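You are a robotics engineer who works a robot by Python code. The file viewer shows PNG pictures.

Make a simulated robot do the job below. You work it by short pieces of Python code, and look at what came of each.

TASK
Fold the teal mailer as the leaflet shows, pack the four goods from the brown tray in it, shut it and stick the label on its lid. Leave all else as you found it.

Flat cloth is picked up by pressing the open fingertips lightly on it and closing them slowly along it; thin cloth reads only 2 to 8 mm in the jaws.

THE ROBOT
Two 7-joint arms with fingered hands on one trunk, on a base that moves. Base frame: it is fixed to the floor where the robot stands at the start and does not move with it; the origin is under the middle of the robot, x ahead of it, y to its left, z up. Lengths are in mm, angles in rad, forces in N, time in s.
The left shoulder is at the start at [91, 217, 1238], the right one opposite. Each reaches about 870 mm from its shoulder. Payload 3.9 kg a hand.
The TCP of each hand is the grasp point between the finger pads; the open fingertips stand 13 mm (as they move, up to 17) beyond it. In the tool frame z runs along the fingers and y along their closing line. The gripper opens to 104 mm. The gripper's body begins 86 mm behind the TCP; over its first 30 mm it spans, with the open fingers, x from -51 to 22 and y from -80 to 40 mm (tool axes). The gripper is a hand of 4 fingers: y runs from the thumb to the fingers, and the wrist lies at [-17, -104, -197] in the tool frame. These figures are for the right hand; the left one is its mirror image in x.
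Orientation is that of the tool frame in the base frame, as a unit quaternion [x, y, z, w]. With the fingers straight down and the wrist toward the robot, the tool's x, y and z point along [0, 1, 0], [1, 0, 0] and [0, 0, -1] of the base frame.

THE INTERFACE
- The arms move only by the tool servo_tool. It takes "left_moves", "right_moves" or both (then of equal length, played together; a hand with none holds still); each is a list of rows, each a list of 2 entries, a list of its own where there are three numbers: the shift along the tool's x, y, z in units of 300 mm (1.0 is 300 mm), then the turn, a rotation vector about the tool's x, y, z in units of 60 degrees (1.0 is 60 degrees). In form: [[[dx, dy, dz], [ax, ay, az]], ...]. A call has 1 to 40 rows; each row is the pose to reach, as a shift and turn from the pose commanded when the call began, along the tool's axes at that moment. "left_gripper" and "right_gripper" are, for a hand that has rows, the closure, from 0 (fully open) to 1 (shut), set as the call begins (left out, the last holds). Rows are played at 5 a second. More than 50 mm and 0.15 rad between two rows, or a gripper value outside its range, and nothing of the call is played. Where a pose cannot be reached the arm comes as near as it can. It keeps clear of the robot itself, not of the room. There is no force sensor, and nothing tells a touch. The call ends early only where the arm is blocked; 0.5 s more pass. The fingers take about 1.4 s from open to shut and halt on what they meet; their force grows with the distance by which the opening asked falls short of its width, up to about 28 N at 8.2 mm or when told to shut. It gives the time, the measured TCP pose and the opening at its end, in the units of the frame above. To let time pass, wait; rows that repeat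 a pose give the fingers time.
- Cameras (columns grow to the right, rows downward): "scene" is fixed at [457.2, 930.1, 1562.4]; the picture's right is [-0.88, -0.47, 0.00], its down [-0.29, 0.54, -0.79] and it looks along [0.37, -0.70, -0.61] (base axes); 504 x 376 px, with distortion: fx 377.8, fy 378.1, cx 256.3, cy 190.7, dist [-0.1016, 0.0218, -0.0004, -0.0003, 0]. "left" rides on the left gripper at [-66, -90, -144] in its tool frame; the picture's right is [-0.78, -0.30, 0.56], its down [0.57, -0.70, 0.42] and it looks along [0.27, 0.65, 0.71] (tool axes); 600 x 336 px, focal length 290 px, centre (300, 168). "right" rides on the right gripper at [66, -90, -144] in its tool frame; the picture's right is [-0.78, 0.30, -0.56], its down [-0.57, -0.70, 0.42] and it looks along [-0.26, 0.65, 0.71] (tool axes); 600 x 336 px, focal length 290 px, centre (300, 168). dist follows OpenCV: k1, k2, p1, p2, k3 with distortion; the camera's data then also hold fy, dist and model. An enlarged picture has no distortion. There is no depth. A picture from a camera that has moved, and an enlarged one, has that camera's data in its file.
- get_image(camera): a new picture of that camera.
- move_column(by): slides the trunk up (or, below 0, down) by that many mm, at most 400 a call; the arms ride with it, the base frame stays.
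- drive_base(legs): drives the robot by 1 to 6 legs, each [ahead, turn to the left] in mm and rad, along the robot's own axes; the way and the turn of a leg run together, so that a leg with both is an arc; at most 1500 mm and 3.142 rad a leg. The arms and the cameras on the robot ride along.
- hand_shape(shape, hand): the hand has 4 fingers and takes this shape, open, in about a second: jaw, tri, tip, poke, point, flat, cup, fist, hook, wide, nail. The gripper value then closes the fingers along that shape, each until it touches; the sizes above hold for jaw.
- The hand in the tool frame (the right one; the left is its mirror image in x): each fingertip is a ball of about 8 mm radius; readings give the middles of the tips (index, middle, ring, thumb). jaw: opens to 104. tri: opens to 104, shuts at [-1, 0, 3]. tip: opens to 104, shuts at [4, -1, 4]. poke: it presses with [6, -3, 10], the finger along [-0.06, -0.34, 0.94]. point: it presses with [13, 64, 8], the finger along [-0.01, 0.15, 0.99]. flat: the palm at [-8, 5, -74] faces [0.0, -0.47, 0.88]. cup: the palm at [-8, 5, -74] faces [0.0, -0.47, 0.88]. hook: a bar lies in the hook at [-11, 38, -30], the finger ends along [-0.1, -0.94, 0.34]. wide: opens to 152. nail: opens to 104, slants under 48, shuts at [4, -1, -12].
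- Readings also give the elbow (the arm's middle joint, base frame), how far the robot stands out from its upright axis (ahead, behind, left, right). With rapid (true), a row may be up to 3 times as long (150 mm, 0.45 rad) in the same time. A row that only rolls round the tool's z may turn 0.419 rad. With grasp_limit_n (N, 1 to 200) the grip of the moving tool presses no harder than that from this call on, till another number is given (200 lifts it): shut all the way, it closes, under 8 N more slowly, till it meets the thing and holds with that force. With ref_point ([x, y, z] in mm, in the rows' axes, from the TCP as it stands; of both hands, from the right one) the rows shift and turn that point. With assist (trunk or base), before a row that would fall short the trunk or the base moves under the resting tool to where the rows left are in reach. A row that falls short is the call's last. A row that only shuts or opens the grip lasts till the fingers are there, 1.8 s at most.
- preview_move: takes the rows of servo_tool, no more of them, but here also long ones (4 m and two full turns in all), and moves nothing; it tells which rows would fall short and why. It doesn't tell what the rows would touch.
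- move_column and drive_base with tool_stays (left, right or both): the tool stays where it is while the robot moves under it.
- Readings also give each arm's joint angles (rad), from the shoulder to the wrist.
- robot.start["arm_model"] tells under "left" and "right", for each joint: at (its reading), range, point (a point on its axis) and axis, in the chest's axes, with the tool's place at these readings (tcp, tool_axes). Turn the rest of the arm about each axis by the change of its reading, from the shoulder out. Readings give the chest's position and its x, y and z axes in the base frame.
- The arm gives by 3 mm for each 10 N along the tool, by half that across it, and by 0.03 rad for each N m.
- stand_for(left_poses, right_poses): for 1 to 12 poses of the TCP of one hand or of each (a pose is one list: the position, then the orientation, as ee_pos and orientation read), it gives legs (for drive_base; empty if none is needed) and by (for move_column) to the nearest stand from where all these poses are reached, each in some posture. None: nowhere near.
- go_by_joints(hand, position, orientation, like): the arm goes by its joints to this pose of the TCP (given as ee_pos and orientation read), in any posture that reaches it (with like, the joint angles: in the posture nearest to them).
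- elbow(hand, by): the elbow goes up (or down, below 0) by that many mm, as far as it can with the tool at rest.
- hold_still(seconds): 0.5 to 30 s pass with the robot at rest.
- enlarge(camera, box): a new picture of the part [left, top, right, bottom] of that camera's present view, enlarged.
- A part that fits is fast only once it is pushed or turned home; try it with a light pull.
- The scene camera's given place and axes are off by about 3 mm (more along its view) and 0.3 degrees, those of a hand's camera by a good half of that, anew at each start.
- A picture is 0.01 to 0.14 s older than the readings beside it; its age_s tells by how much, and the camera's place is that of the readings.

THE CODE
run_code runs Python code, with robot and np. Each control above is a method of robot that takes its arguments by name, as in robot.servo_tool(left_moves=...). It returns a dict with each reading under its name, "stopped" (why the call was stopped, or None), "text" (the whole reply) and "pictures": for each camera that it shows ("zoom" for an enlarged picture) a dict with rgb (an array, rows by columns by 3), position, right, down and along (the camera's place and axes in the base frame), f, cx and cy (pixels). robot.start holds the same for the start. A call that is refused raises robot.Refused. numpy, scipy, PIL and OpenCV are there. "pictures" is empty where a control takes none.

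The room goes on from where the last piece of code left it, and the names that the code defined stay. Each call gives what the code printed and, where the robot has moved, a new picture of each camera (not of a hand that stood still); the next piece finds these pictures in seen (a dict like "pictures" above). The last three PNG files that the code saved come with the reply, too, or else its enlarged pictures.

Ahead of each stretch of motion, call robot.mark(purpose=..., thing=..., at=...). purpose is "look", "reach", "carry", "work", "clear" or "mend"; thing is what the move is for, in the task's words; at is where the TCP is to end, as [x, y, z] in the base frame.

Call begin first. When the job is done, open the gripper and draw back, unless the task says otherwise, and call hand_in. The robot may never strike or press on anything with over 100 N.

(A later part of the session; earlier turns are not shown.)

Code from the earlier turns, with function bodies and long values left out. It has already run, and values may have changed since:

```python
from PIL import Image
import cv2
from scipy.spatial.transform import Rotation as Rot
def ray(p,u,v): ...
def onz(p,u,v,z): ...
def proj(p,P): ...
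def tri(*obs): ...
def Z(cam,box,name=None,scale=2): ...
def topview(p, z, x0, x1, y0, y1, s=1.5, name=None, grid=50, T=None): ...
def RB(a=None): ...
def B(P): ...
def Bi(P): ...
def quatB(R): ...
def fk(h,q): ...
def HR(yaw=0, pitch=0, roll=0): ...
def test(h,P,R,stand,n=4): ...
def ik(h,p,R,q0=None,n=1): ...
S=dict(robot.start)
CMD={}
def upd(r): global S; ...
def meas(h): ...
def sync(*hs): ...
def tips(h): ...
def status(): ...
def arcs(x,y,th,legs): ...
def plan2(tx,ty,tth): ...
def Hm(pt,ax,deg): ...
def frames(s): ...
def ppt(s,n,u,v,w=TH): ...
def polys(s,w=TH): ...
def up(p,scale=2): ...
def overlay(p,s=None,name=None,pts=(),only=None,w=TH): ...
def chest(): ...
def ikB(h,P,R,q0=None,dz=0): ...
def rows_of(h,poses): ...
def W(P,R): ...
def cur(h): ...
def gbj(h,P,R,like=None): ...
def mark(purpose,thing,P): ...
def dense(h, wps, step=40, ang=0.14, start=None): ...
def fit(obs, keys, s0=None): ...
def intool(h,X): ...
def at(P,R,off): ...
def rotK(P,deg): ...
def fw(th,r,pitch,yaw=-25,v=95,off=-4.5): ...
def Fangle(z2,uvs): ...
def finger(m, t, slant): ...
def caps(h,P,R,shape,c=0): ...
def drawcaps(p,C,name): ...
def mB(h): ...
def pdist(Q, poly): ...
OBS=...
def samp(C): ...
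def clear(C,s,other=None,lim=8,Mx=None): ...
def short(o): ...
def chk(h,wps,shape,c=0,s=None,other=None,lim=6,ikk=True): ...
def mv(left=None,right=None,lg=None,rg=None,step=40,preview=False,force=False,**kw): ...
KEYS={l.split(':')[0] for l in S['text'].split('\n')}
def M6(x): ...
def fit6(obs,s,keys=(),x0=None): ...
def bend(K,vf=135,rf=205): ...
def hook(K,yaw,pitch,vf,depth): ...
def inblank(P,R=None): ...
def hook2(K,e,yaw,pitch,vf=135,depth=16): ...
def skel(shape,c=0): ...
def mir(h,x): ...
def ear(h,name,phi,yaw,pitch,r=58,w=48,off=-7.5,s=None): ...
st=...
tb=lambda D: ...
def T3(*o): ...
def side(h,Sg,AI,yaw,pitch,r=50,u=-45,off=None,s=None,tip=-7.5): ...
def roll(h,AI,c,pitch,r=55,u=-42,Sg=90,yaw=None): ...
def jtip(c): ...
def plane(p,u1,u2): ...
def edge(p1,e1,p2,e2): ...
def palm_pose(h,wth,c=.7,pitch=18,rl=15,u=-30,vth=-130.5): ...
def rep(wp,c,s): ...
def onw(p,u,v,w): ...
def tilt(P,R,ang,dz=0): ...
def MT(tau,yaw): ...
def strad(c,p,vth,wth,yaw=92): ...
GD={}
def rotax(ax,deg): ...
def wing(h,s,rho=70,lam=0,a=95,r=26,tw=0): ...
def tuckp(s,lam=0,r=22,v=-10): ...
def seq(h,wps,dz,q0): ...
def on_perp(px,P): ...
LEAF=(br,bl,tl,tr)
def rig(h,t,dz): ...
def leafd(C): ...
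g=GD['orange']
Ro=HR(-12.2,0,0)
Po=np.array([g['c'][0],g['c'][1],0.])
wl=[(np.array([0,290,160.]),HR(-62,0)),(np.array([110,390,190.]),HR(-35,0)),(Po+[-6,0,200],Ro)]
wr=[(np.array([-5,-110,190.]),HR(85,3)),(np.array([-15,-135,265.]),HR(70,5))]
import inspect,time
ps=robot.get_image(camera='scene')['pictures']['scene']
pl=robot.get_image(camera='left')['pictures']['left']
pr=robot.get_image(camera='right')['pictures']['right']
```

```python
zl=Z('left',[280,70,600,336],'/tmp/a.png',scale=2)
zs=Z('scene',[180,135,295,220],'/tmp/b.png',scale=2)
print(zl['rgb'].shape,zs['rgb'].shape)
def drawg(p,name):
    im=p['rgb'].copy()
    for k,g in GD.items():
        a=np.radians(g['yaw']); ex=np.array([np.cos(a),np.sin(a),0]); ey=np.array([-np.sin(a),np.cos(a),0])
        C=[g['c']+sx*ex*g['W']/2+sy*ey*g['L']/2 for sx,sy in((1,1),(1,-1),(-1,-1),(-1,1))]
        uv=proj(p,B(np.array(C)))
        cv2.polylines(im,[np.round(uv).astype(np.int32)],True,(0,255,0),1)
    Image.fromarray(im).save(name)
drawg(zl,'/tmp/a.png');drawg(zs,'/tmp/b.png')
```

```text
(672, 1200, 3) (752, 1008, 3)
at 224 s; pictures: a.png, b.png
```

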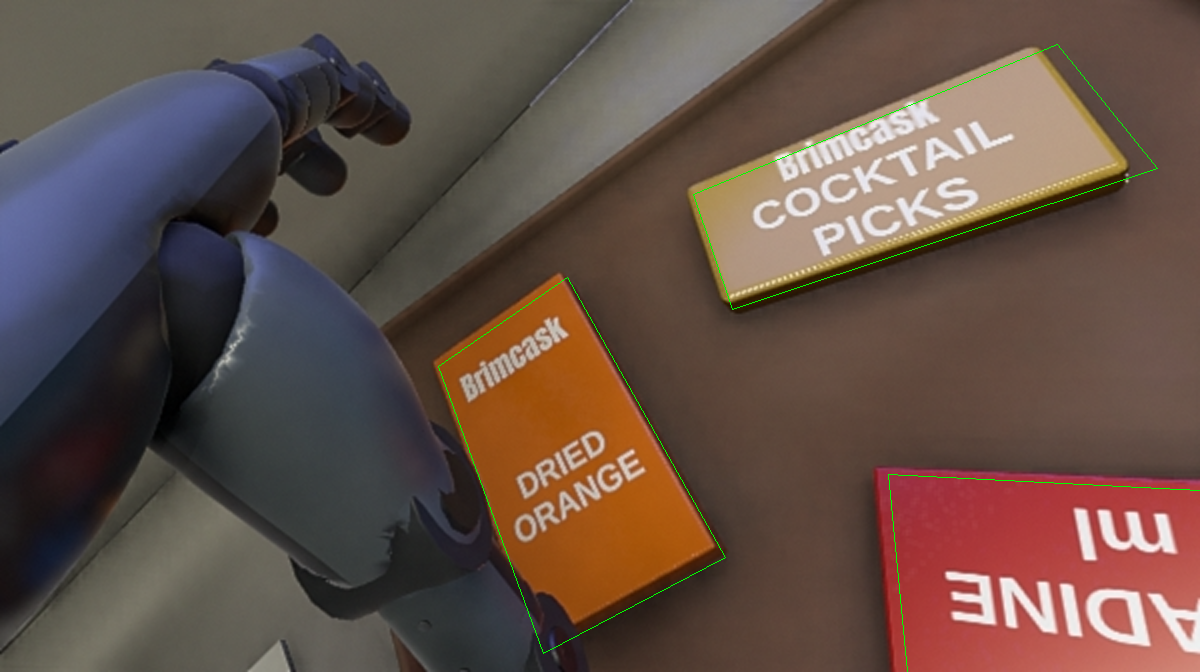

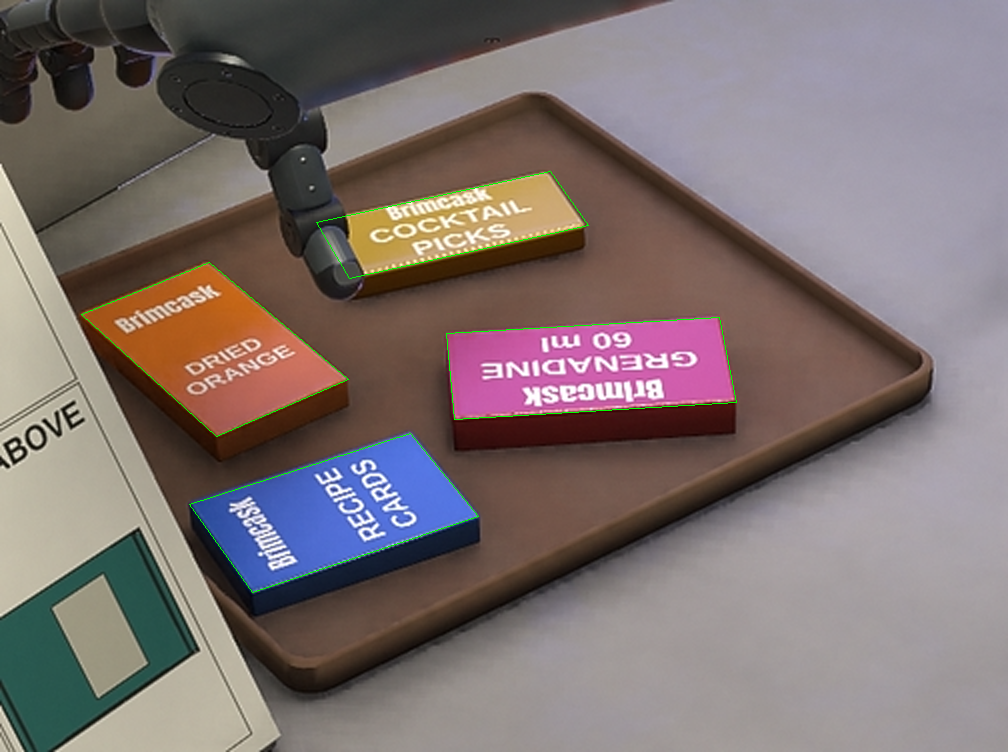

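```python
o1=T3((zl,560,273),(zs,209,262)); o2=T3((zl,434,362),(zs,82,314)); o3=T3((zl,718,546),(zs,348,379))
p1=T3((zl,1037,45),(zs,551,172)); p2=T3((zl,1130,168),(zs,587,226))
g1=T3((zl,875,467),(zs,446,333))
print(np.linalg.norm(o1-o2),np.linalg.norm(o1-o3),np.degrees(np.arctan2(*(o1-o3)[1::-1])),(o2+o3)/2)
print('orange bottom'); T3((zl,721,560),(zs,347,401))
for px in [(687,188),(727,303),(1037,45),(1130,168)]: print(Bi(onz(zl,*px,822+17)))
```

```text
[358.9 408.3  16.3] blank [382.  381.3  16.3] [1.3, 1.3]
[370.8 463.8  15.6] blank [395.7 436.5  15.6] [1.1, 1.1]
[263.5 427.9  14.4] blank [287.3 403.8  14.4] [1.1, 1.1]
[303.7 269.9  11.9] blank [322.7 244.7  11.9] [2.1, 2.1]
[265.3 290.9  12.1] blank [285.1 266.9  12.1] [2.0, 2.0]
[252.6 386.   17.6] blank [275.1 362.3  17.6] [1.3, 1.3]
56.82074234373045 97.40710637188312 -11.613862057304274 [317.15 445.85  15.  ]
orange bottom
[262.4 430.6   6.3] blank [286.3 406.6   6.3] [1.4, 1.4]
[348.26 359.98  17.  ]
[310.02 379.81  17.  ]
[302.65 274.75  17.  ]
[265.15 295.12  17.  ]
at 224 s; pictures: none, as the robot has not moved
```

```python
GD['orange']['c']=np.array([317,445.8,15.3])
Ro=HR(-11.8,0,0)
Pg=at([317,445.8,14.5],Ro,[10,0,0]); print(Pg)
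print(mv(left=[(Pg+[0,0,20],Ro),(Pg,Ro)],preview=True))
q=S['left_joint angles']
Rp=HR(-90,0,0)
bc=np.array([16+3,53,0.])
wps=[(Pg,Ro),(Pg+[-10,0,50],Ro),((150,400,130),HR(-30,0)),((10,320,150),HR(-55,0)),((0,170,150),HR(-80,0)),(at(bc+[0,0,140],Rp,[10,0,0]),Rp),(at(bc+[0,0,15],Rp,[10,0,0]),Rp)]
chk('left',wps,'jaw',0,lim=15)
print([leafd(caps('left',np.array(w[0],float),w[1],'jaw',0)) for w in wps])
print(OBS.keys())
```

```text
[314.96 436.01  14.5 ]
3 rows every row is in reach
True
0 [315. 436.  14.] ik0.0 q[1.2, 0.8, -2.2, 0.4, -0.0, 0.6, 2.2] t2|tray:-8.5 f22|tray:-7.5 f12|tray:-7.5 f02|tray:-7.5 f11|tray:-6.2 f01|tray:-5.2 f21|tray:-2.2 t1|tray:0.5 f12|table:3.0 f02|table:4.0 t2|table:5.0 f22|table:7.0
1 [305. 436.  64.] ik0.0 q[1.4, 1.0, -2.2, 0.7, -0.1, 0.5, 2.3] 
2 [150 400 130] ik0.0 q[1.7, 1.5, -2.3, 1.6, -0.5, 0.4, 2.2] 
3 [ 10 320 150] ik0.0 q[1.8, 1.9, -2.3, 2.0, -0.8, 0.6, 2.1] 
4 [  0 170 150] ik0.0 q[1.8, 1.5, -2.1, 2.0, -0.7, 0.6, 2.0] 
5 [  9.  53. 140.] ik0.0 q[1.8, 1.1, -2.0, 1.9, -0.7, 0.5, 2.0] 
6 [ 9. 53. 15.] ik0.0 q[1.5, 0.9, -2.0, 1.7, -0.7, 0.4, 1.9] f12|base:0.6 f02|base:1.6 t2|base:2.6 f12|table:3.5 f02|table:4.5 f22|base:4.6 t2|table:5.5 f22|table:7.5
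[(61, 'wrist2'), (72, 'flange'), (162, 'palm'), (296, 't2'), (376, 'wrist2'), (450, 'wrist2'), (418, 'wrist2')]
dict_keys(['table', 'tray', 'rack', 'plugL', 'plugR1', 'plugR2', 'plugR3', 'plugR0', 'splash', 'trunk', 'hoseL', 'leaflet'])
at 224 s; pictures: scene
```

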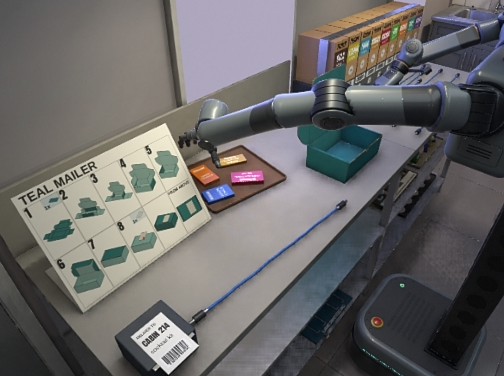

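```python
for px in [(385,325),(600,160),(815,0)]:
    P=Bi(onz(zl,*px,822+16)); print(P,(P-Pg)@Ro)
for px in [(400,340),(610,180),(850,0)]:
    P=Bi(onz(zl,*px,822+4)); print(P,(P-Pg)@Ro)
for px in [(65,274),(300,180),(525,93)]:
    P=Bi(onz(zs,*px,822+16)); print(P,(P-Pg)@Ro)
# thumb room vs cards & grenadine
for k in ('cards','gren'):
    g=GD[k];a=np.radians(g['yaw']); ex=np.array([np.cos(a),np.sin(a),0]); ey=np.array([-np.sin(a),np.cos(a),0])
    print(k,[((g['c']+sx*ex*g['W']/2+sy*ey*g['L']/2-Pg)@Ro).round().tolist() for sx,sy in((1,1),(1,-1))])
```

```text
[402.4  472.48  16.  ] [53.58 78.14 -1.5 ]
[383.67 370.12  16.  ] [-50.45  80.73  -1.5 ]
[366.46 285.69  16.  ] [-136.62   81.16   -1.5 ]
[401.81 474.68   4.  ] [55.61 77.11 10.5 ]
[383.49 371.84   4.  ] [-48.8   80.21  10.5 ]
[365.14 274.46   4.  ] [-147.87   82.16   10.5 ]
[394.35 450.39  16.  ] [30.31 74.78 -1.5 ]
[372.46 343.04  16.  ] [-79.25  75.3   -1.5 ]
[348.07 233.35  16.  ] [-191.6    73.86   -1.5 ]
cards [[68.0, -79.0, -1.0], [-18.0, -93.0, -1.0]]
gren [[-62.0, -53.0, -4.0], [-150.0, -109.0, -4.0]]
at 224 s; pictures: none, as the robot has not moved
```

```python
Pg=at([317,445.8,14.0],Ro,[10,1.5,0])
mark('reach','dried orange pack',Pg)
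r=mv(left=[(Pg+[0,0,42],Ro,2),(Pg+[0,0,22],Ro,2)],lg=0.26)
status(); print(S['left_fingertips'])
zl2=Z('left',[250,100,550,336],'/tmp/a.png',scale=2)
zs2=Z('scene',[180,135,295,220],'/tmp/b.png',scale=2)
```

```text
TEXT ["left joints allow a turn about the tool's z of: [0.0, -0.349]"]
t 225.5 stopped None base [261.1, -110.6, -0.226] chest [-446.94   57.8   379.8 ]
left wide w 113.9 tcp [314.39 435.99  33.7 ] meas-cmd [ 0.91 -0.33 -2.3 ] [0.   0.   0.07] q [ 1.3   0.85 -2.19  0.54 -0.08  0.54  2.25] elb [-108.  420.  347.]
   tips [[369.4, 412.5, 31.4], [378.0, 434.4, 32.3], [383.9, 457.9, 35.1], [251.6, 449.3, 33.7]]
right jaw w 42.0 tcp [ -15.49 -137.19  142.5 ] meas-cmd [ 0.34 -0.13 -0.1 ] [-0.24 -0.1  -0.01] q [ 1.02  1.73 -1.39  2.08 -0.81  0.64  1.98] elb [-310. -442.  442.]
   tips [[-14.0, -106.8, 140.4], [4.5, -113.8, 140.7], [25.0, -121.1, 145.5], [-25.6, -163.3, 137.0]]
[[-11.8, 58.6, 2.3], [11.4, 62.6, 1.4], [35.6, 63.6, -1.4], [0.3, -64.2, 0.0]]
at 225 s; pictures: scene, left, a.png, b.png
```

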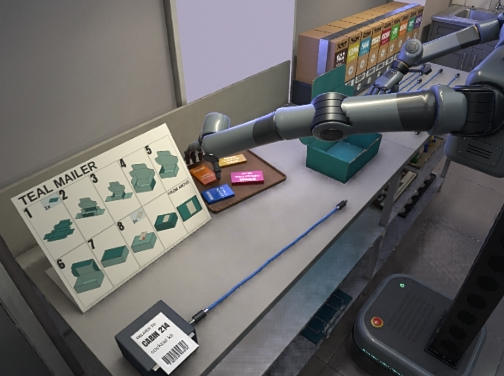

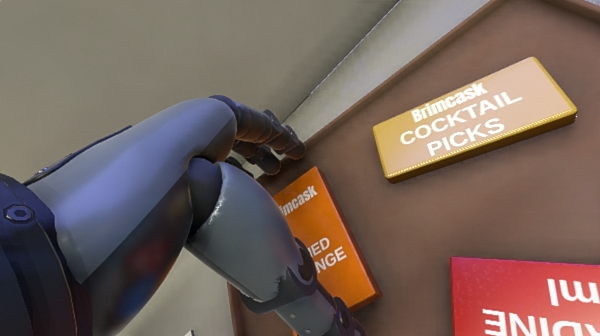

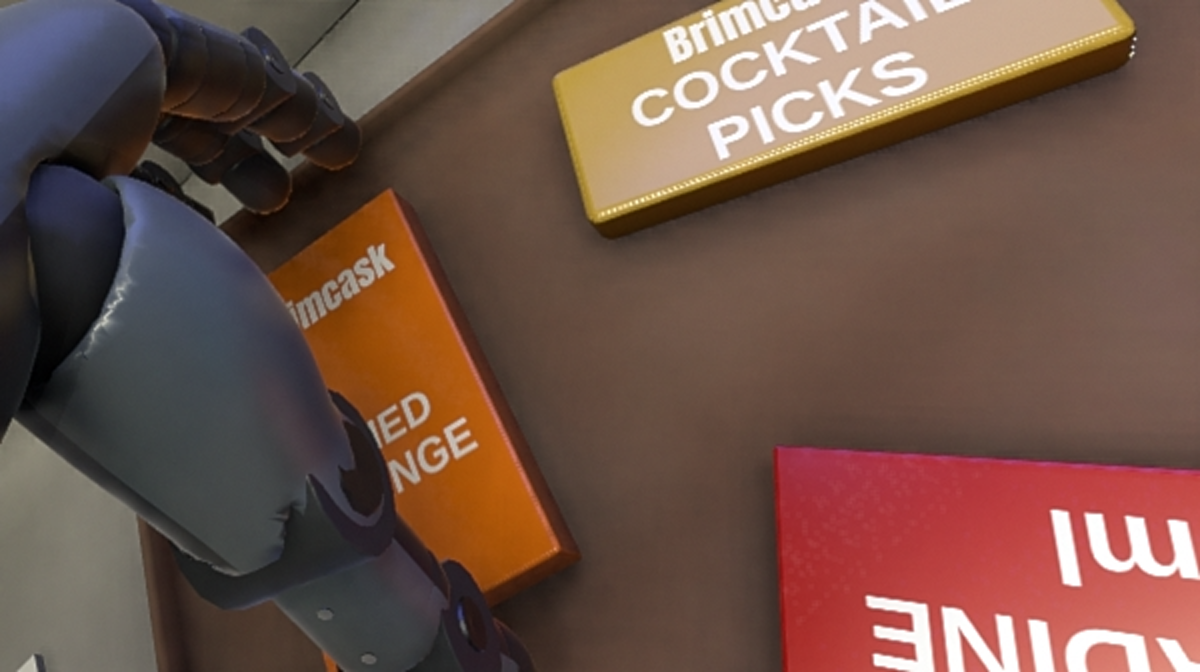

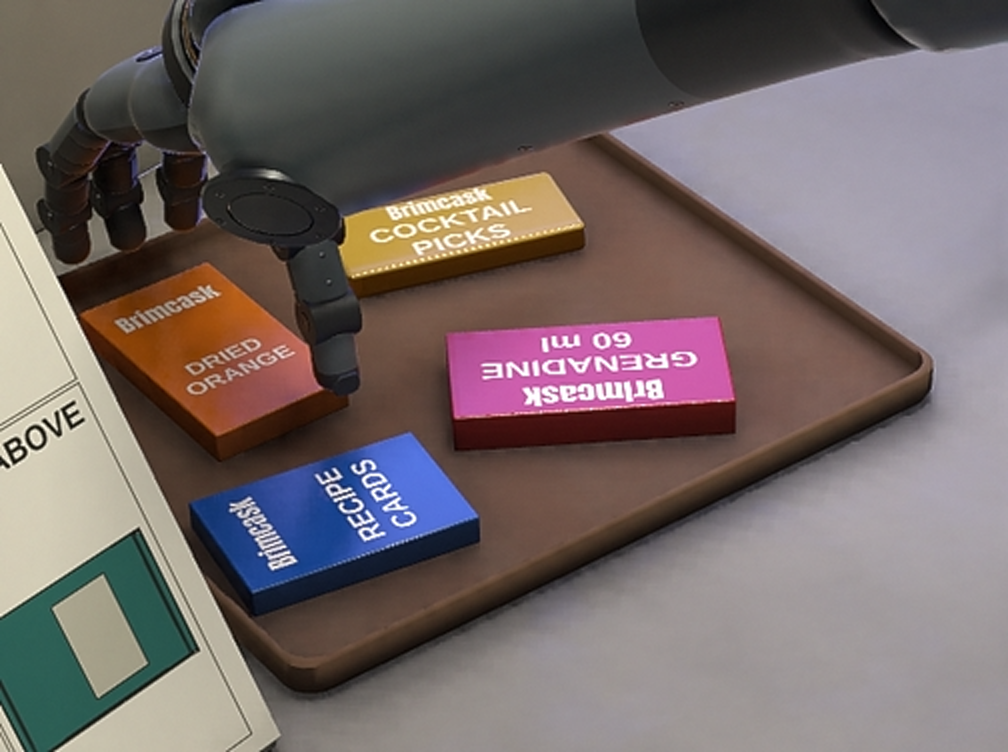

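```python
sync('left')
Pg=np.array([314.6,435.9,14.0])
mv(left=[(Pg,Ro,2)]); print(mB('left')[0],tips('left').round(1).tolist())
mv(left=[(Pg,Ro,1)],lg=0.55,grasp_limit_n=12)
status()
```

```text
TEXT ["left joints allow a turn about the tool's z of: [0.0, -0.349]"]
[315.39 436.1   14.9 ] [[374.5, 410.3, 14.8], [380.9, 433.8, 13.8], [384.9, 457.9, 16.3], [252.6, 449.5, 14.9]]
TEXT ["left joints allow a turn about the tool's z of: [0.0, -0.349]"]
t 227.9 stopped None base [261.1, -110.6, -0.226] chest [-447.12   57.66  379.8 ]
left wide w 95.6 tcp [316.48 435.31  15.9 ] meas-cmd [ 1.88 -0.59  1.9 ] [0.   0.   0.07] q [ 1.23  0.77 -2.18  0.41 -0.03  0.57  2.22] elb [-107.  408.  324.]
   tips [[368.5, 411.4, 11.6], [373.9, 434.6, 12.1], [377.8, 456.9, 15.2], [261.6, 446.6, 12.8]]
right jaw w 42.0 tcp [ -15.66 -137.33  142.4 ] meas-cmd [ 0.16 -0.27 -0.2 ] [-0.12 -0.1  -0.12] q [ 1.02  1.73 -1.39  2.08 -0.81  0.64  1.98] elb [-310. -442.  442.]
   tips [[-14.1, -106.9, 140.4], [4.4, -113.9, 140.7], [24.9, -121.3, 145.4], [-25.9, -163.5, 136.9]]
at 228 s; pictures: scene, left
```

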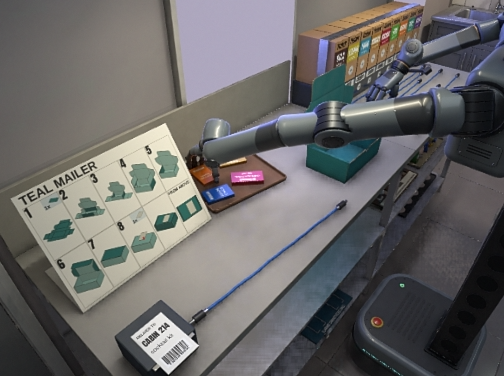

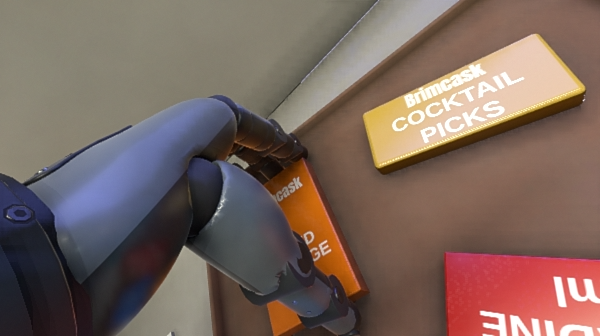

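```python
Rp=HR(-90,0,0)
Pp=at([19,53,14.5],Rp,[10,1.5,0])
mark('carry','dried orange pack',Pp)
mv(left=[(Pg+[-1,0,12],Ro,2),(Pg+[-15,-2,55],Ro,2)])
status()
zl2=Z('left',[200,100,500,336],'/tmp/a.png',scale=2)
zs2=Z('scene',[180,120,295,205],'/tmp/b.png',scale=2)
```

```text
TEXT ["left joints allow a turn about the tool's z of: [0.349, -0.349]"]
t 229.2 stopped None base [261.1, -110.6, -0.226] chest [-447.34   57.71  379.8 ]
left wide w 94.9 tcp [299.72 434.79  70.  ] meas-cmd [0.12 0.89 1.  ] [ 0.   -0.16  0.07] q [ 1.44  1.   -2.22  0.8  -0.2   0.47  2.34] elb [-116.  444.  400.]
   tips [[351.8, 410.9, 65.8], [358.2, 434.4, 66.7], [361.1, 456.9, 69.6], [246.2, 446.3, 66.1]]
right jaw w 42.0 tcp [ -15.8  -137.16  142.4 ] meas-cmd [ 0.02 -0.1  -0.2 ] [-0.12 -0.1  -0.12] q [ 1.02  1.73 -1.39  2.08 -0.81  0.64  1.98] elb [-310. -442.  442.]
   tips [[-14.3, -106.8, 140.4], [4.3, -113.8, 140.7], [24.8, -121.2, 145.4], [-26.0, -163.3, 136.9]]
at 229 s; pictures: scene, left, a.png, b.png
```

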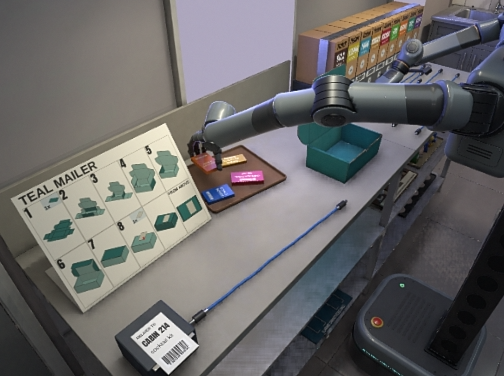

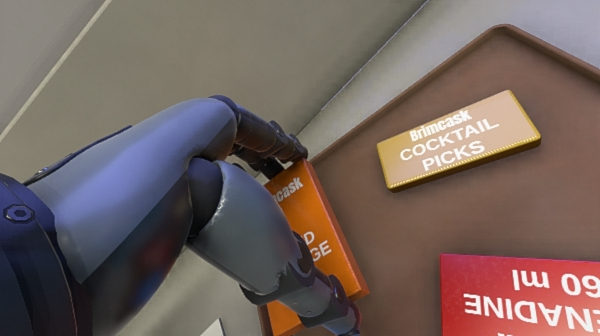

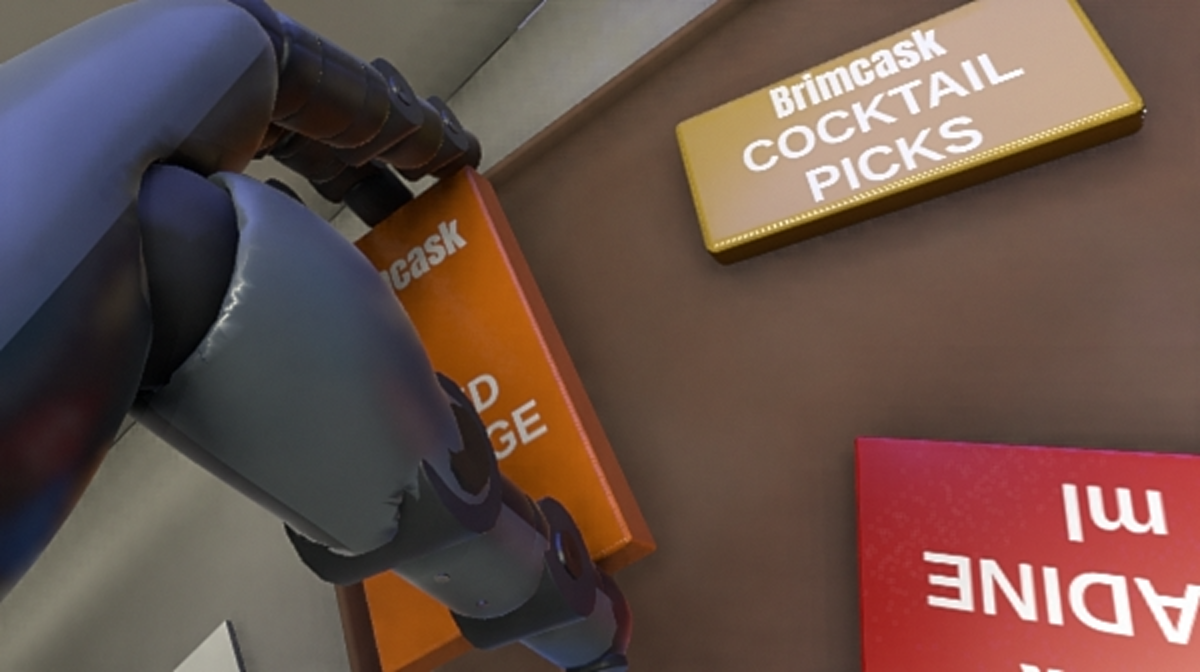

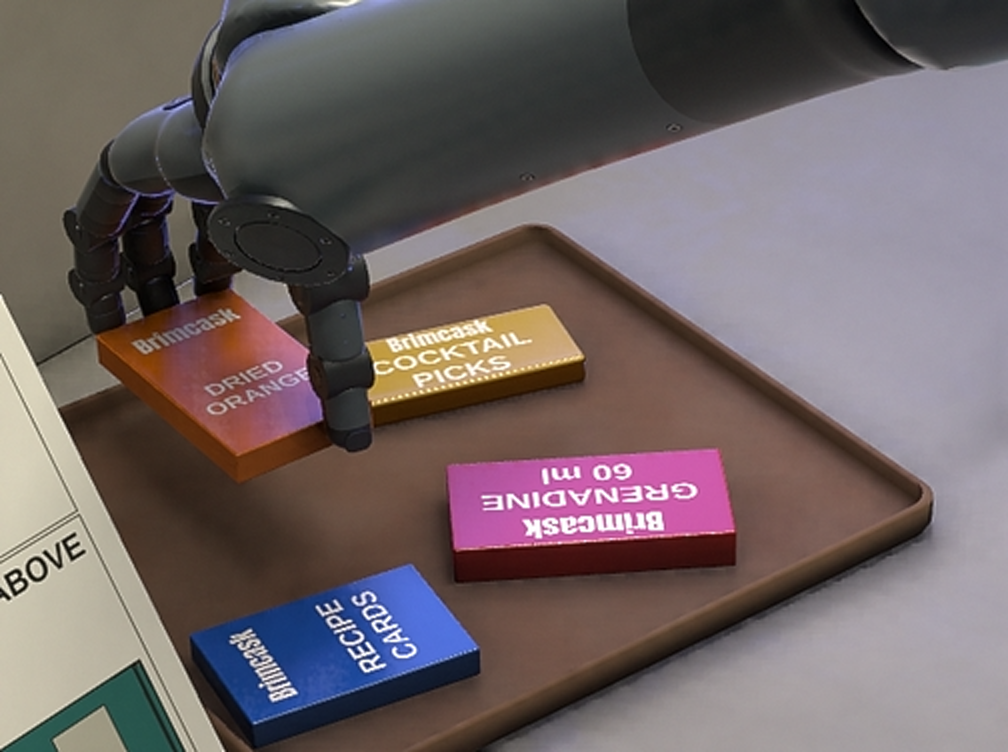

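```python
def dense(h,wps,n=4):
    from scipy.spatial.transform import Slerp
    P0,R_=mB(h); o=[]; prev=(np.array(P0,float),R_)
    for w in wps:
        sl=Slerp([0,1],Rot.from_matrix([prev[1],w[1]]))
        for t in np.linspace(0,1,n+1)[1:]: o.append((prev[0]*(1-t)+np.array(w[0],float)*t,sl(t).as_matrix()))
        prev=(np.array(w[0],float),w[1])
    return o
def minclear(h,wps,shape,c,s=None,lim=25,n=5,skip=()):
    best={}
    for i,(P,R) in enumerate(dense(h,wps,n)):
        for k,v in clear(caps(h,P,R,shape,c),s or st,None,lim).items():
            if k[1] in skip: continue
            if k[1] not in best or v<best[k[1]][0]: best[k[1]]=(v,k[0],round((i+1)/n,1))
    return best
sync('left')
wps=[((160,400,115),HR(-30,0)),((40,335,135),HR(-52,0)),((5,250,135),HR(-70,0)),((0,130,135),HR(-85,0)),(Pp+[-2,8,100],Rp),(Pp+[0,0,30],Rp)]
print(minclear('left',wps,'jaw',0,lim=40))
mv(left=wps,preview=True)
```

```text
{'WL': (18.5, 'f21', 2.6), 'LID': (27.4, 'wrist2', 6.0), 'SL': (34.4, 't2', 4.4), 'AL': (32.8, 't2', 4.6), 'IL': (32.8, 't2', 4.6), 'T': (27.2, 'wrist2', 6.0), 'base': (30.1, 'f12', 6.0), 'table': (33.0, 'f12', 6.0)}
Traceback (most recent call last):
  File "code177", line 19, in <module>
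    mv(left=wps,preview=True)
    ~~^^^^^^^^^^^^^^^^^^^^^^^
Refused: the rows must be a list of 1 to 40 entries
at 229 s; pictures: none, as the robot has not moved
```

```python
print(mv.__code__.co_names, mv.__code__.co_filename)
import dis
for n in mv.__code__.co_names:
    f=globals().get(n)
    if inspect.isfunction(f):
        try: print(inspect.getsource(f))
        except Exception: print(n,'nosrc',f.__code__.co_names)
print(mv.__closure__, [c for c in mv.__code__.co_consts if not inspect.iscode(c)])
```

```text
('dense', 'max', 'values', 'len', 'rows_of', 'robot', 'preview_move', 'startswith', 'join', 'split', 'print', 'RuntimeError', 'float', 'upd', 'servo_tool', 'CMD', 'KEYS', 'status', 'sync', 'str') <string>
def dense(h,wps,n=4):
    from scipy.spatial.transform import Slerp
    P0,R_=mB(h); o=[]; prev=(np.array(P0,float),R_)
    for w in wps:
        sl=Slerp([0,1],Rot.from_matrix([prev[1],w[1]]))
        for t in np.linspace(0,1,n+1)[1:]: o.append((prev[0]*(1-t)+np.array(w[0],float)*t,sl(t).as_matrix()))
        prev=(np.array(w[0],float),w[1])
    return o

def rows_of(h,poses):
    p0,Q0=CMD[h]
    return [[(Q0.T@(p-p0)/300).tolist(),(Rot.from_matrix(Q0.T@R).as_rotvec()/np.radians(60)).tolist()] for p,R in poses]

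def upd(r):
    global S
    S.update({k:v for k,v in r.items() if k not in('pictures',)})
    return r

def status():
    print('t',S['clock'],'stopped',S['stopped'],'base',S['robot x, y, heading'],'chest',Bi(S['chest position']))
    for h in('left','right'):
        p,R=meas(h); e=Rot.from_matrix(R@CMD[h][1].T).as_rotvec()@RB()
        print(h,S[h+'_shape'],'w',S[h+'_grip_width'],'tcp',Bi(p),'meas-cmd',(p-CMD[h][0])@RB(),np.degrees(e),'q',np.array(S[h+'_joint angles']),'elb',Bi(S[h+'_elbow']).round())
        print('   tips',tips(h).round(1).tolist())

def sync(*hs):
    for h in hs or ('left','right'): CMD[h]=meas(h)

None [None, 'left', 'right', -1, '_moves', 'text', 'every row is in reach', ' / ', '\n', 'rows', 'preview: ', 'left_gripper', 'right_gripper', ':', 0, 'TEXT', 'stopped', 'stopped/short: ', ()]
at 229 s; pictures: none, as the robot has not moved
```

```python
dis.dis(mv)
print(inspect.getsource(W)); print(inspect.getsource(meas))
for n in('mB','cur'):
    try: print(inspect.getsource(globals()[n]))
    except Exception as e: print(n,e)
print(KEYS)
```

```text
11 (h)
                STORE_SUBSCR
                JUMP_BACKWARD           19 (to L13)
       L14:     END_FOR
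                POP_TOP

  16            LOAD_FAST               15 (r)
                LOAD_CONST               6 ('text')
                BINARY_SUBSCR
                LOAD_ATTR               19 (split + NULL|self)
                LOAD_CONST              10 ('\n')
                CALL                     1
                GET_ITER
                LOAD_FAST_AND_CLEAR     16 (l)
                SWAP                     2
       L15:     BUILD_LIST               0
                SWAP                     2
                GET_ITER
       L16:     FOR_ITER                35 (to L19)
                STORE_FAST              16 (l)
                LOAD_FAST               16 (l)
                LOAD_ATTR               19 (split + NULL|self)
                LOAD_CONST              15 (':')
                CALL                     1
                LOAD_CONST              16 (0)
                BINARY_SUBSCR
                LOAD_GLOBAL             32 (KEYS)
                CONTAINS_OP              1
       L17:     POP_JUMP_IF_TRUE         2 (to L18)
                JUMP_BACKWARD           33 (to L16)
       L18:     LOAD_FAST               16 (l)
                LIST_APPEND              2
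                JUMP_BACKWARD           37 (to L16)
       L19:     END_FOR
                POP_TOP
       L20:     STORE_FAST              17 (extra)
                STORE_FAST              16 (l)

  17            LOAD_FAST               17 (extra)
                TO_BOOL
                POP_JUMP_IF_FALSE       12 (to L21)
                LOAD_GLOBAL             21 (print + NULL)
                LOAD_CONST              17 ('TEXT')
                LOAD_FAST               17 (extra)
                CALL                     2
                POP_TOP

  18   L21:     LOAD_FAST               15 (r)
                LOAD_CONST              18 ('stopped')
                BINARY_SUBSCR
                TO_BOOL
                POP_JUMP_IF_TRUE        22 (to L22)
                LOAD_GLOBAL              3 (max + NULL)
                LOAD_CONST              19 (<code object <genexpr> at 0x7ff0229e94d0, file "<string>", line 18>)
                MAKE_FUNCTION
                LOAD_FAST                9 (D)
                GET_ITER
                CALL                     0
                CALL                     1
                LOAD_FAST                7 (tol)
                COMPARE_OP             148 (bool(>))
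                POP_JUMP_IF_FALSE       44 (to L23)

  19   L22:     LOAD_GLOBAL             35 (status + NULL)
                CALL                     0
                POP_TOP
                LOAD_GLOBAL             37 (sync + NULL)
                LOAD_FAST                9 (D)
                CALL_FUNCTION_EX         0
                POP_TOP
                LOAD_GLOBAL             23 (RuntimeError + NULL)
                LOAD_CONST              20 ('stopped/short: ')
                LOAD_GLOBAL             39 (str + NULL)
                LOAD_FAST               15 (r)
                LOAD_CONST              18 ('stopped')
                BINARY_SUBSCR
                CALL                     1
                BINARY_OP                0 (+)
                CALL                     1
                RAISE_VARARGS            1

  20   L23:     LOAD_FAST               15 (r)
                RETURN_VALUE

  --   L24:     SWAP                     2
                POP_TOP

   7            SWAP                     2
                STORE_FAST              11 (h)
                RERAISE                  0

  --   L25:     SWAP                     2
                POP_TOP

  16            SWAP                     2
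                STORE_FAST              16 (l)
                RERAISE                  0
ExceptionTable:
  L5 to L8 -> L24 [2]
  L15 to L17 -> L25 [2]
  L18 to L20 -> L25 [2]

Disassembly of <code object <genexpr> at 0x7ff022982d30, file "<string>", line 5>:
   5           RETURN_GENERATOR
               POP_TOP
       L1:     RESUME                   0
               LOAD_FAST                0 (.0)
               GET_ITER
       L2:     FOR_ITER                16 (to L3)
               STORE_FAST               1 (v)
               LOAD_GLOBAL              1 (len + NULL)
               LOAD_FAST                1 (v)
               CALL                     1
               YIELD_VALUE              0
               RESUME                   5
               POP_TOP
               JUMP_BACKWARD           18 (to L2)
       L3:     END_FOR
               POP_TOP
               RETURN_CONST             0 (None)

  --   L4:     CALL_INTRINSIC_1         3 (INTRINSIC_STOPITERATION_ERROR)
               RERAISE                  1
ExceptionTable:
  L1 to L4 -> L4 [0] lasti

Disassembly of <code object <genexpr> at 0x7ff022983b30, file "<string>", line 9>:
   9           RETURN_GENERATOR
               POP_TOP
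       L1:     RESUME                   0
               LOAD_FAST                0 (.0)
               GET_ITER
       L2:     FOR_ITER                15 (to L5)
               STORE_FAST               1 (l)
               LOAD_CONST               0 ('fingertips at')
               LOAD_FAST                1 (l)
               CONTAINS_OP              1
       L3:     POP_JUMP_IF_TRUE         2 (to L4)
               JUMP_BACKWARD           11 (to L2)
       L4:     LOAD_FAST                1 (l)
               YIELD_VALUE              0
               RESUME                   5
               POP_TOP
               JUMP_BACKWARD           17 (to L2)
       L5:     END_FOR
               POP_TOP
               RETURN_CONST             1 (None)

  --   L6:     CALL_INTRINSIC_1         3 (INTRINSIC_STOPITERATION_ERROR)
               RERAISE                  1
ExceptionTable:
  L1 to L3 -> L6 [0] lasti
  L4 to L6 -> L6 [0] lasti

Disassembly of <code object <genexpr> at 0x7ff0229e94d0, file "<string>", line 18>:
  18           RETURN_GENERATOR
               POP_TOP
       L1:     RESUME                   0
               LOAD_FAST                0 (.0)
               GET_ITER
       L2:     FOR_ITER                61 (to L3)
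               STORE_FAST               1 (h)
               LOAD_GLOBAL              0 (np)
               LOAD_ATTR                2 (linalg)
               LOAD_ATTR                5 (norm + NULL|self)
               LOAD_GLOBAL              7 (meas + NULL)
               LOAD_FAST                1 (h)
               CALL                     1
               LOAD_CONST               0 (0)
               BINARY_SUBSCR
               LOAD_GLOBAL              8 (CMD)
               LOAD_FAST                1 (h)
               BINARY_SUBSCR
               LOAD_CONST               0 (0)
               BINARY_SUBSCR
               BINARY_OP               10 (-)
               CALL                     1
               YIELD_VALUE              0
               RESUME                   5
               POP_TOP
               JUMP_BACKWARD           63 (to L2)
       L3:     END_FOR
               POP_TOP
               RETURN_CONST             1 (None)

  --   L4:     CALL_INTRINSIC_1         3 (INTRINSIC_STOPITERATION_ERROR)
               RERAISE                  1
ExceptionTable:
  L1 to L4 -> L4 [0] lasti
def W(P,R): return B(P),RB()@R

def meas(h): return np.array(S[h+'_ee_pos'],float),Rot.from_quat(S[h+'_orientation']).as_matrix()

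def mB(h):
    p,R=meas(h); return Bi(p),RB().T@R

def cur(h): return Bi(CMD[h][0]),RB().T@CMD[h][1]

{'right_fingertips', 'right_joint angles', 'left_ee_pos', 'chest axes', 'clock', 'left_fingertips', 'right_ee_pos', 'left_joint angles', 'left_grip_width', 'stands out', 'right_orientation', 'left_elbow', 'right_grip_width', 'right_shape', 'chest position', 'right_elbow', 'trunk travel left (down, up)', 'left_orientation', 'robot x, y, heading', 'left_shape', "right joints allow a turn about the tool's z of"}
at 229 s; pictures: none, as the robot has not moved
```

```python
from scipy.spatial.transform import Slerp
def dense(h,wps,step=40):
    p0,Q0=CMD[h]; o=[]
    for w in wps:
        p,Q=W(np.array(w[0],float),w[1])
        ang=np.linalg.norm(Rot.from_matrix(Q0.T@Q).as_rotvec())
        n=max(1,int(np.ceil(np.linalg.norm(p-p0)/step-1e-6)),int(np.ceil(ang/0.135-1e-6)),w[2] if len(w)>2 else 1)
        sl=Slerp([0,1],Rot.from_matrix([Q0,Q]))
        for t in np.linspace(0,1,n+1)[1:]: o.append((p0*(1-t)+p*t,sl(min(t,1)).as_matrix()))
        p0,Q0=p,Q
    return o
def mv(left=None,right=None,lg=None,rg=None,step=40,preview=False,force=False,tol=14,**kw):
    D={h:dense(h,w,step) for h,w in(('left',left),('right',right)) if w is not None}
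    n=max(len(v) for v in D.values())
    for h in D: D[h]=D[h]+[D[h][-1]]*(n-len(D[h]))
    args={h+'_moves':rows_of(h,D[h]) for h in D}
    t=robot.preview_move(**args)['text']; ok=t.startswith('every row is in reach')
    if preview or not ok: print(n,'rows',' / '.join(l for l in t.split('\n') if 'fingertips at' not in l)[:900])
    if preview: return ok
    if not ok and not force: raise RuntimeError('preview: '+t[:300])
    if lg is not None: args['left_gripper']=float(lg)
    if rg is not None: args['right_gripper']=float(rg)
    r=upd(robot.servo_tool(**args,**kw))
    for h in D: CMD[h]=D[h][-1]
    extra=[l for l in r['text'].split('\n') if l.split(':')[0] not in KEYS and 'allow a turn' not in l]
    if extra: print('TEXT',extra)
    if r['stopped'] or max(np.linalg.norm(meas(h)[0]-CMD[h][0]) for h in D)>tol:
        status(); sync(*D); raise RuntimeError('stopped/short: '+str(r['stopped']))
    return r
def minclear(h,wps,shape,c,s=None,lim=25,step=20,skip=()):
    best={}
    for i,(p,Q) in enumerate(dense(h,wps,step)):
        P,R=Bi(p),RB().T@Q
        for k,v in clear(caps(h,P,R,shape,c),s or st,None,lim).items():
            if k[1] in skip: continue
            if k[1] not in best or v<best[k[1]][0]: best[k[1]]=(v,k[0],P.round().tolist())
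    return best
D_=dense('left',wps); print(len(D_),[Bi(p).round().tolist() for p,_ in D_])
print(minclear('left',wps,'jaw',0,lim=30))
mv(left=wps,preview=True)
```

```text
19 [[265.0, 426.0, 81.0], [230.0, 417.0, 92.0], [195.0, 409.0, 104.0], [160.0, 400.0, 115.0], [130.0, 384.0, 120.0], [100.0, 367.0, 125.0], [70.0, 351.0, 130.0], [40.0, 335.0, 135.0], [28.0, 307.0, 135.0], [17.0, 278.0, 135.0], [5.0, 250.0, 135.0], [4.0, 220.0, 135.0], [2.0, 190.0, 135.0], [1.0, 160.0, 135.0], [0.0, 130.0, 135.0], [4.0, 96.0, 125.0], [7.0, 62.0, 114.0], [8.0, 58.0, 80.0], [9.0, 54.0, 44.0]]
{'WL': (18.5, 'f21', [19.0, 284.0, 135.0]), 'T': (27.2, 'wrist2', [9.0, 54.0, 44.0]), 'LID': (27.4, 'wrist2', [9.0, 54.0, 44.0])}
19 rows every row is in reach
at 229 s; pictures: scene
```

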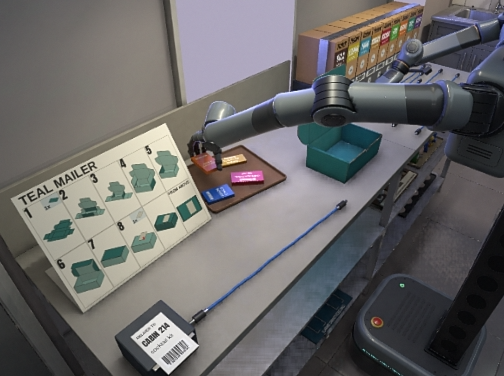

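```python
mv(left=wps); status()
zr=Z('right',[150,0,450,250],'/tmp/a.png',scale=2)
```

```text
t 233.6 stopped None base [261.1, -110.6, -0.226] chest [-448.06   56.33  381.4 ]
left wide w 95.0 tcp [ 5.32 50.54 45.4 ] meas-cmd [-3.68 -3.96  0.9 ] [ 0.09  0.24 -0.07] q [ 1.52  0.94 -1.96  1.74 -0.75  0.42  2.  ] elb [-105.  421.  419.]
   tips [[-7.6, -5.2, 41.1], [16.4, -5.6, 40.0], [40.2, -5.4, 45.5], [5.6, 106.3, 42.6]]
right jaw w 42.0 tcp [ -15.86 -137.38  142.5 ] meas-cmd [-0.03 -0.31 -0.1 ] [-0.12 -0.1  -0.12] q [ 1.02  1.73 -1.39  2.08 -0.81  0.63  1.98] elb [-304. -446.  445.]
   tips [[-14.3, -107.0, 140.5], [4.2, -114.0, 140.8], [24.7, -121.4, 145.5], [-26.0, -163.5, 137.0]]
at 234 s; pictures: scene, left, a.png
```

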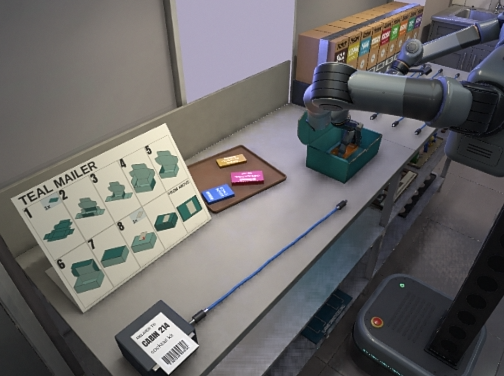

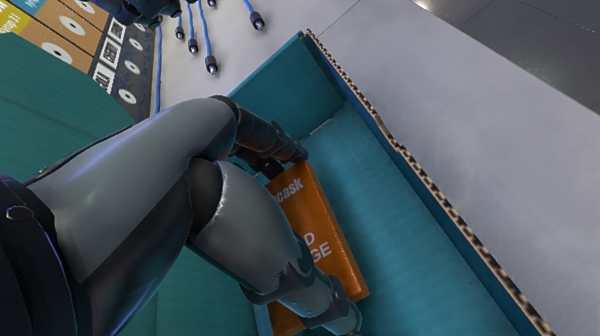

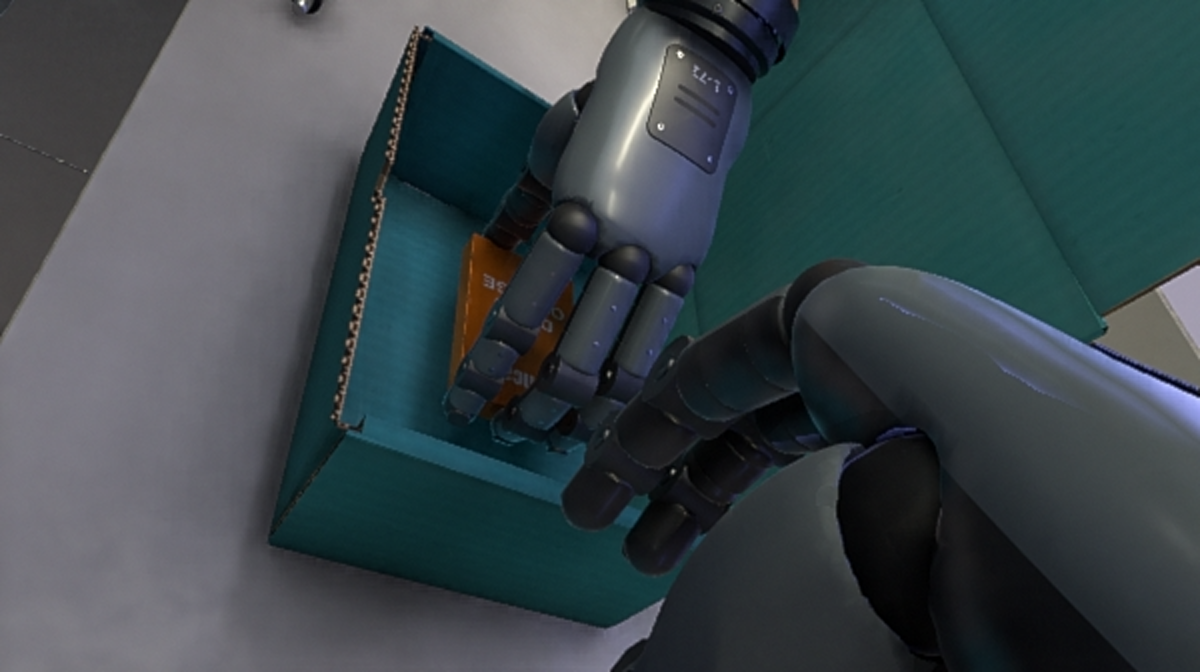

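```python
sync('left')
Pp=np.array([11,54,15.0])
mv(left=[(Pp+[0,0,8],Rp,2),(Pp,Rp,1)]); print(mB('left')[0],tips('left').round(1).tolist())
mark('clear','dried orange pack',Pp+[0,0,100])
mv(left=[(Pp,Rp,1)],lg=0.25); print(S['left_grip_width'])
for yaw in (0,-10,-20):
    for du in (0,5):
        R=HR(yaw,0); P=at([21+du,54,26],R,[8,0,0])
        print(yaw,du,short(clear(caps('left',P,R,'jaw',1-72/104),st,None,22)))
```

```text
[13.18 56.83 14.9 ] [[0.4, 1.0, 10.6], [24.4, 0.7, 9.5], [48.1, 0.9, 14.9], [13.3, 112.6, 12.1]]
112.3
0 0 f12|base:11.6 f02|base:12.3 t2|base:13.0 f12|table:14.5 f02|table:15.2 f22|base:15.6 t2|table:15.9 f11|K:17.6 f21|K:17.9 f01|K:18.3 f22|table:18.5 f12|K:19.1 f22|K:19.4 f02|K:19.8 f00|K:20.0 f20|K:20.0 t0|F:21.7
0 5 f12|base:11.6 f02|base:12.3 f11|K:12.6 f21|K:12.9 t2|base:13.0 f01|K:13.3 f12|K:14.1 f22|K:14.4 f12|table:14.5 f02|K:14.8 f20|K:15.0 f00|K:15.1 f02|table:15.2 f22|base:15.6 t2|table:15.9 f22|table:18.5 f10|K:19.2 f20|LID:19.5 f21|LID:20.5 f00|LID:21.4
-10 0 f12|base:11.6 f02|base:12.3 t2|base:13.0 f21|K:14.2 f12|table:14.5 f02|table:15.2 f22|base:15.6 f22|K:15.7 t2|table:15.9 f20|K:16.4 f11|K:17.8 f22|table:18.5 f12|K:19.3 f20|LID:20.8 t0|F:21.1 f21|LID:21.8
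-10 5 f21|K:9.2 f22|K:10.7 f20|K:11.4 f12|base:11.6 f02|base:12.3 f11|K:12.8 t2|base:13.0 f12|K:14.3 f12|table:14.5 f02|table:15.2 f22|base:15.6 t2|table:15.9 f20|LID:16.4 f01|K:17.2 f21|LID:17.4 f22|table:18.5 f02|K:18.7 f00|K:19.1 f10|K:19.4
-20 0 f12|base:11.6 f21|K:11.9 f02|base:12.3 t2|base:13.0 f22|K:13.4 f20|K:14.2 f12|table:14.5 f02|table:15.2 f22|base:15.6 t2|table:15.9 f22|table:18.5 f20|LID:18.9 f11|K:19.3 f21|LID:19.9 f12|K:20.8 t0|F:21.9
-20 5 f21|K:6.9 f22|K:8.4 f20|K:9.2 f12|base:11.6 f02|base:12.3 t2|base:13.0 f11|K:14.3 f12|table:14.5 f20|LID:14.6 f02|table:15.2 f22|base:15.6 f21|LID:15.6 f12|K:15.8 t2|table:15.9 f22|table:18.5 f10|K:20.8
at 236 s; pictures: scene, left
```

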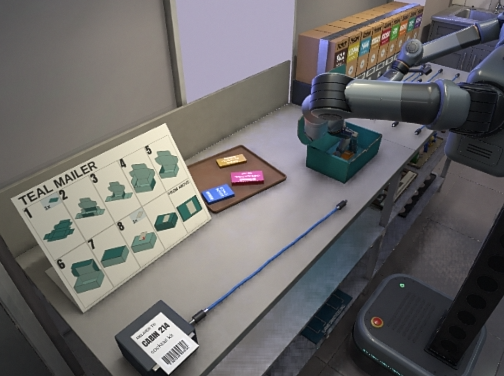

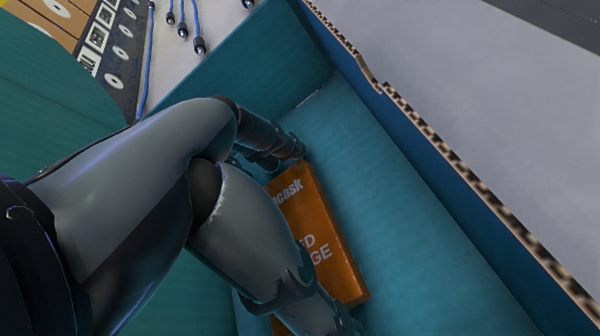

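```python
Rg=HR(-44.1,0); Pg=at([196,368,15.0],Rg,[8,0,0])
wps=[(Pp+[-2,0,70],Rp),((2,90,125),HR(-88,0)),((0,230,125),HR(-72,0)),((45,325,115),HR(-55,0)),(Pg+[-25,0,70],Rg),(Pg+[0,0,45],Rg)]
print(minclear('left',wps,'jaw',0,lim=25,skip=('base','table')))
mark('reach','grenadine pack',Pg)
mv(left=wps); status()
zl=seen['left'] if False else Z('left',[150,60,600,336],None,scale=2); GD['gren']['c']=np.array([196,368,18.]); drawg(zl,'/tmp/a.png')
zr=Z('right',[150,0,450,250],'/tmp/b.png',scale=2)
```

```text
{'LID': (25.0, 'wrist2', [10.0, 54.0, 32.0]), 'WL': (14.2, 'f21', [23.0, 277.0, 120.0]), 'tray': (24.5, 'f12', [190.0, 362.0, 60.0])}
t 240.0 stopped None base [261.1, -110.6, -0.226] chest [-448.52   56.54  381.8 ]
left wide w 112.1 tcp [193.35 365.14  60.1 ] meas-cmd [2.92 2.89 0.1 ] [ 0.    0.   -0.08] q [ 1.36  1.27 -1.97  1.27 -0.36  0.54  1.87] elb [-169.  502.  416.]
   tips [[228.1, 314.8, 58.2], [247.9, 326.5, 59.5], [264.3, 345.0, 63.0], [145.5, 411.3, 61.8]]
right jaw w 42.0 tcp [ -15.51 -136.59  142.6 ] meas-cmd [0.31 0.47 0.  ] [-0.12 -0.1  -0.12] q [ 1.02  1.73 -1.39  2.08 -0.81  0.63  1.98] elb [-304. -446.  445.]
   tips [[-14.0, -106.2, 140.6], [4.5, -113.2, 140.9], [25.0, -120.6, 145.6], [-25.7, -162.7, 137.1]]
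at 240 s; pictures: scene, left, a.png, b.png
```

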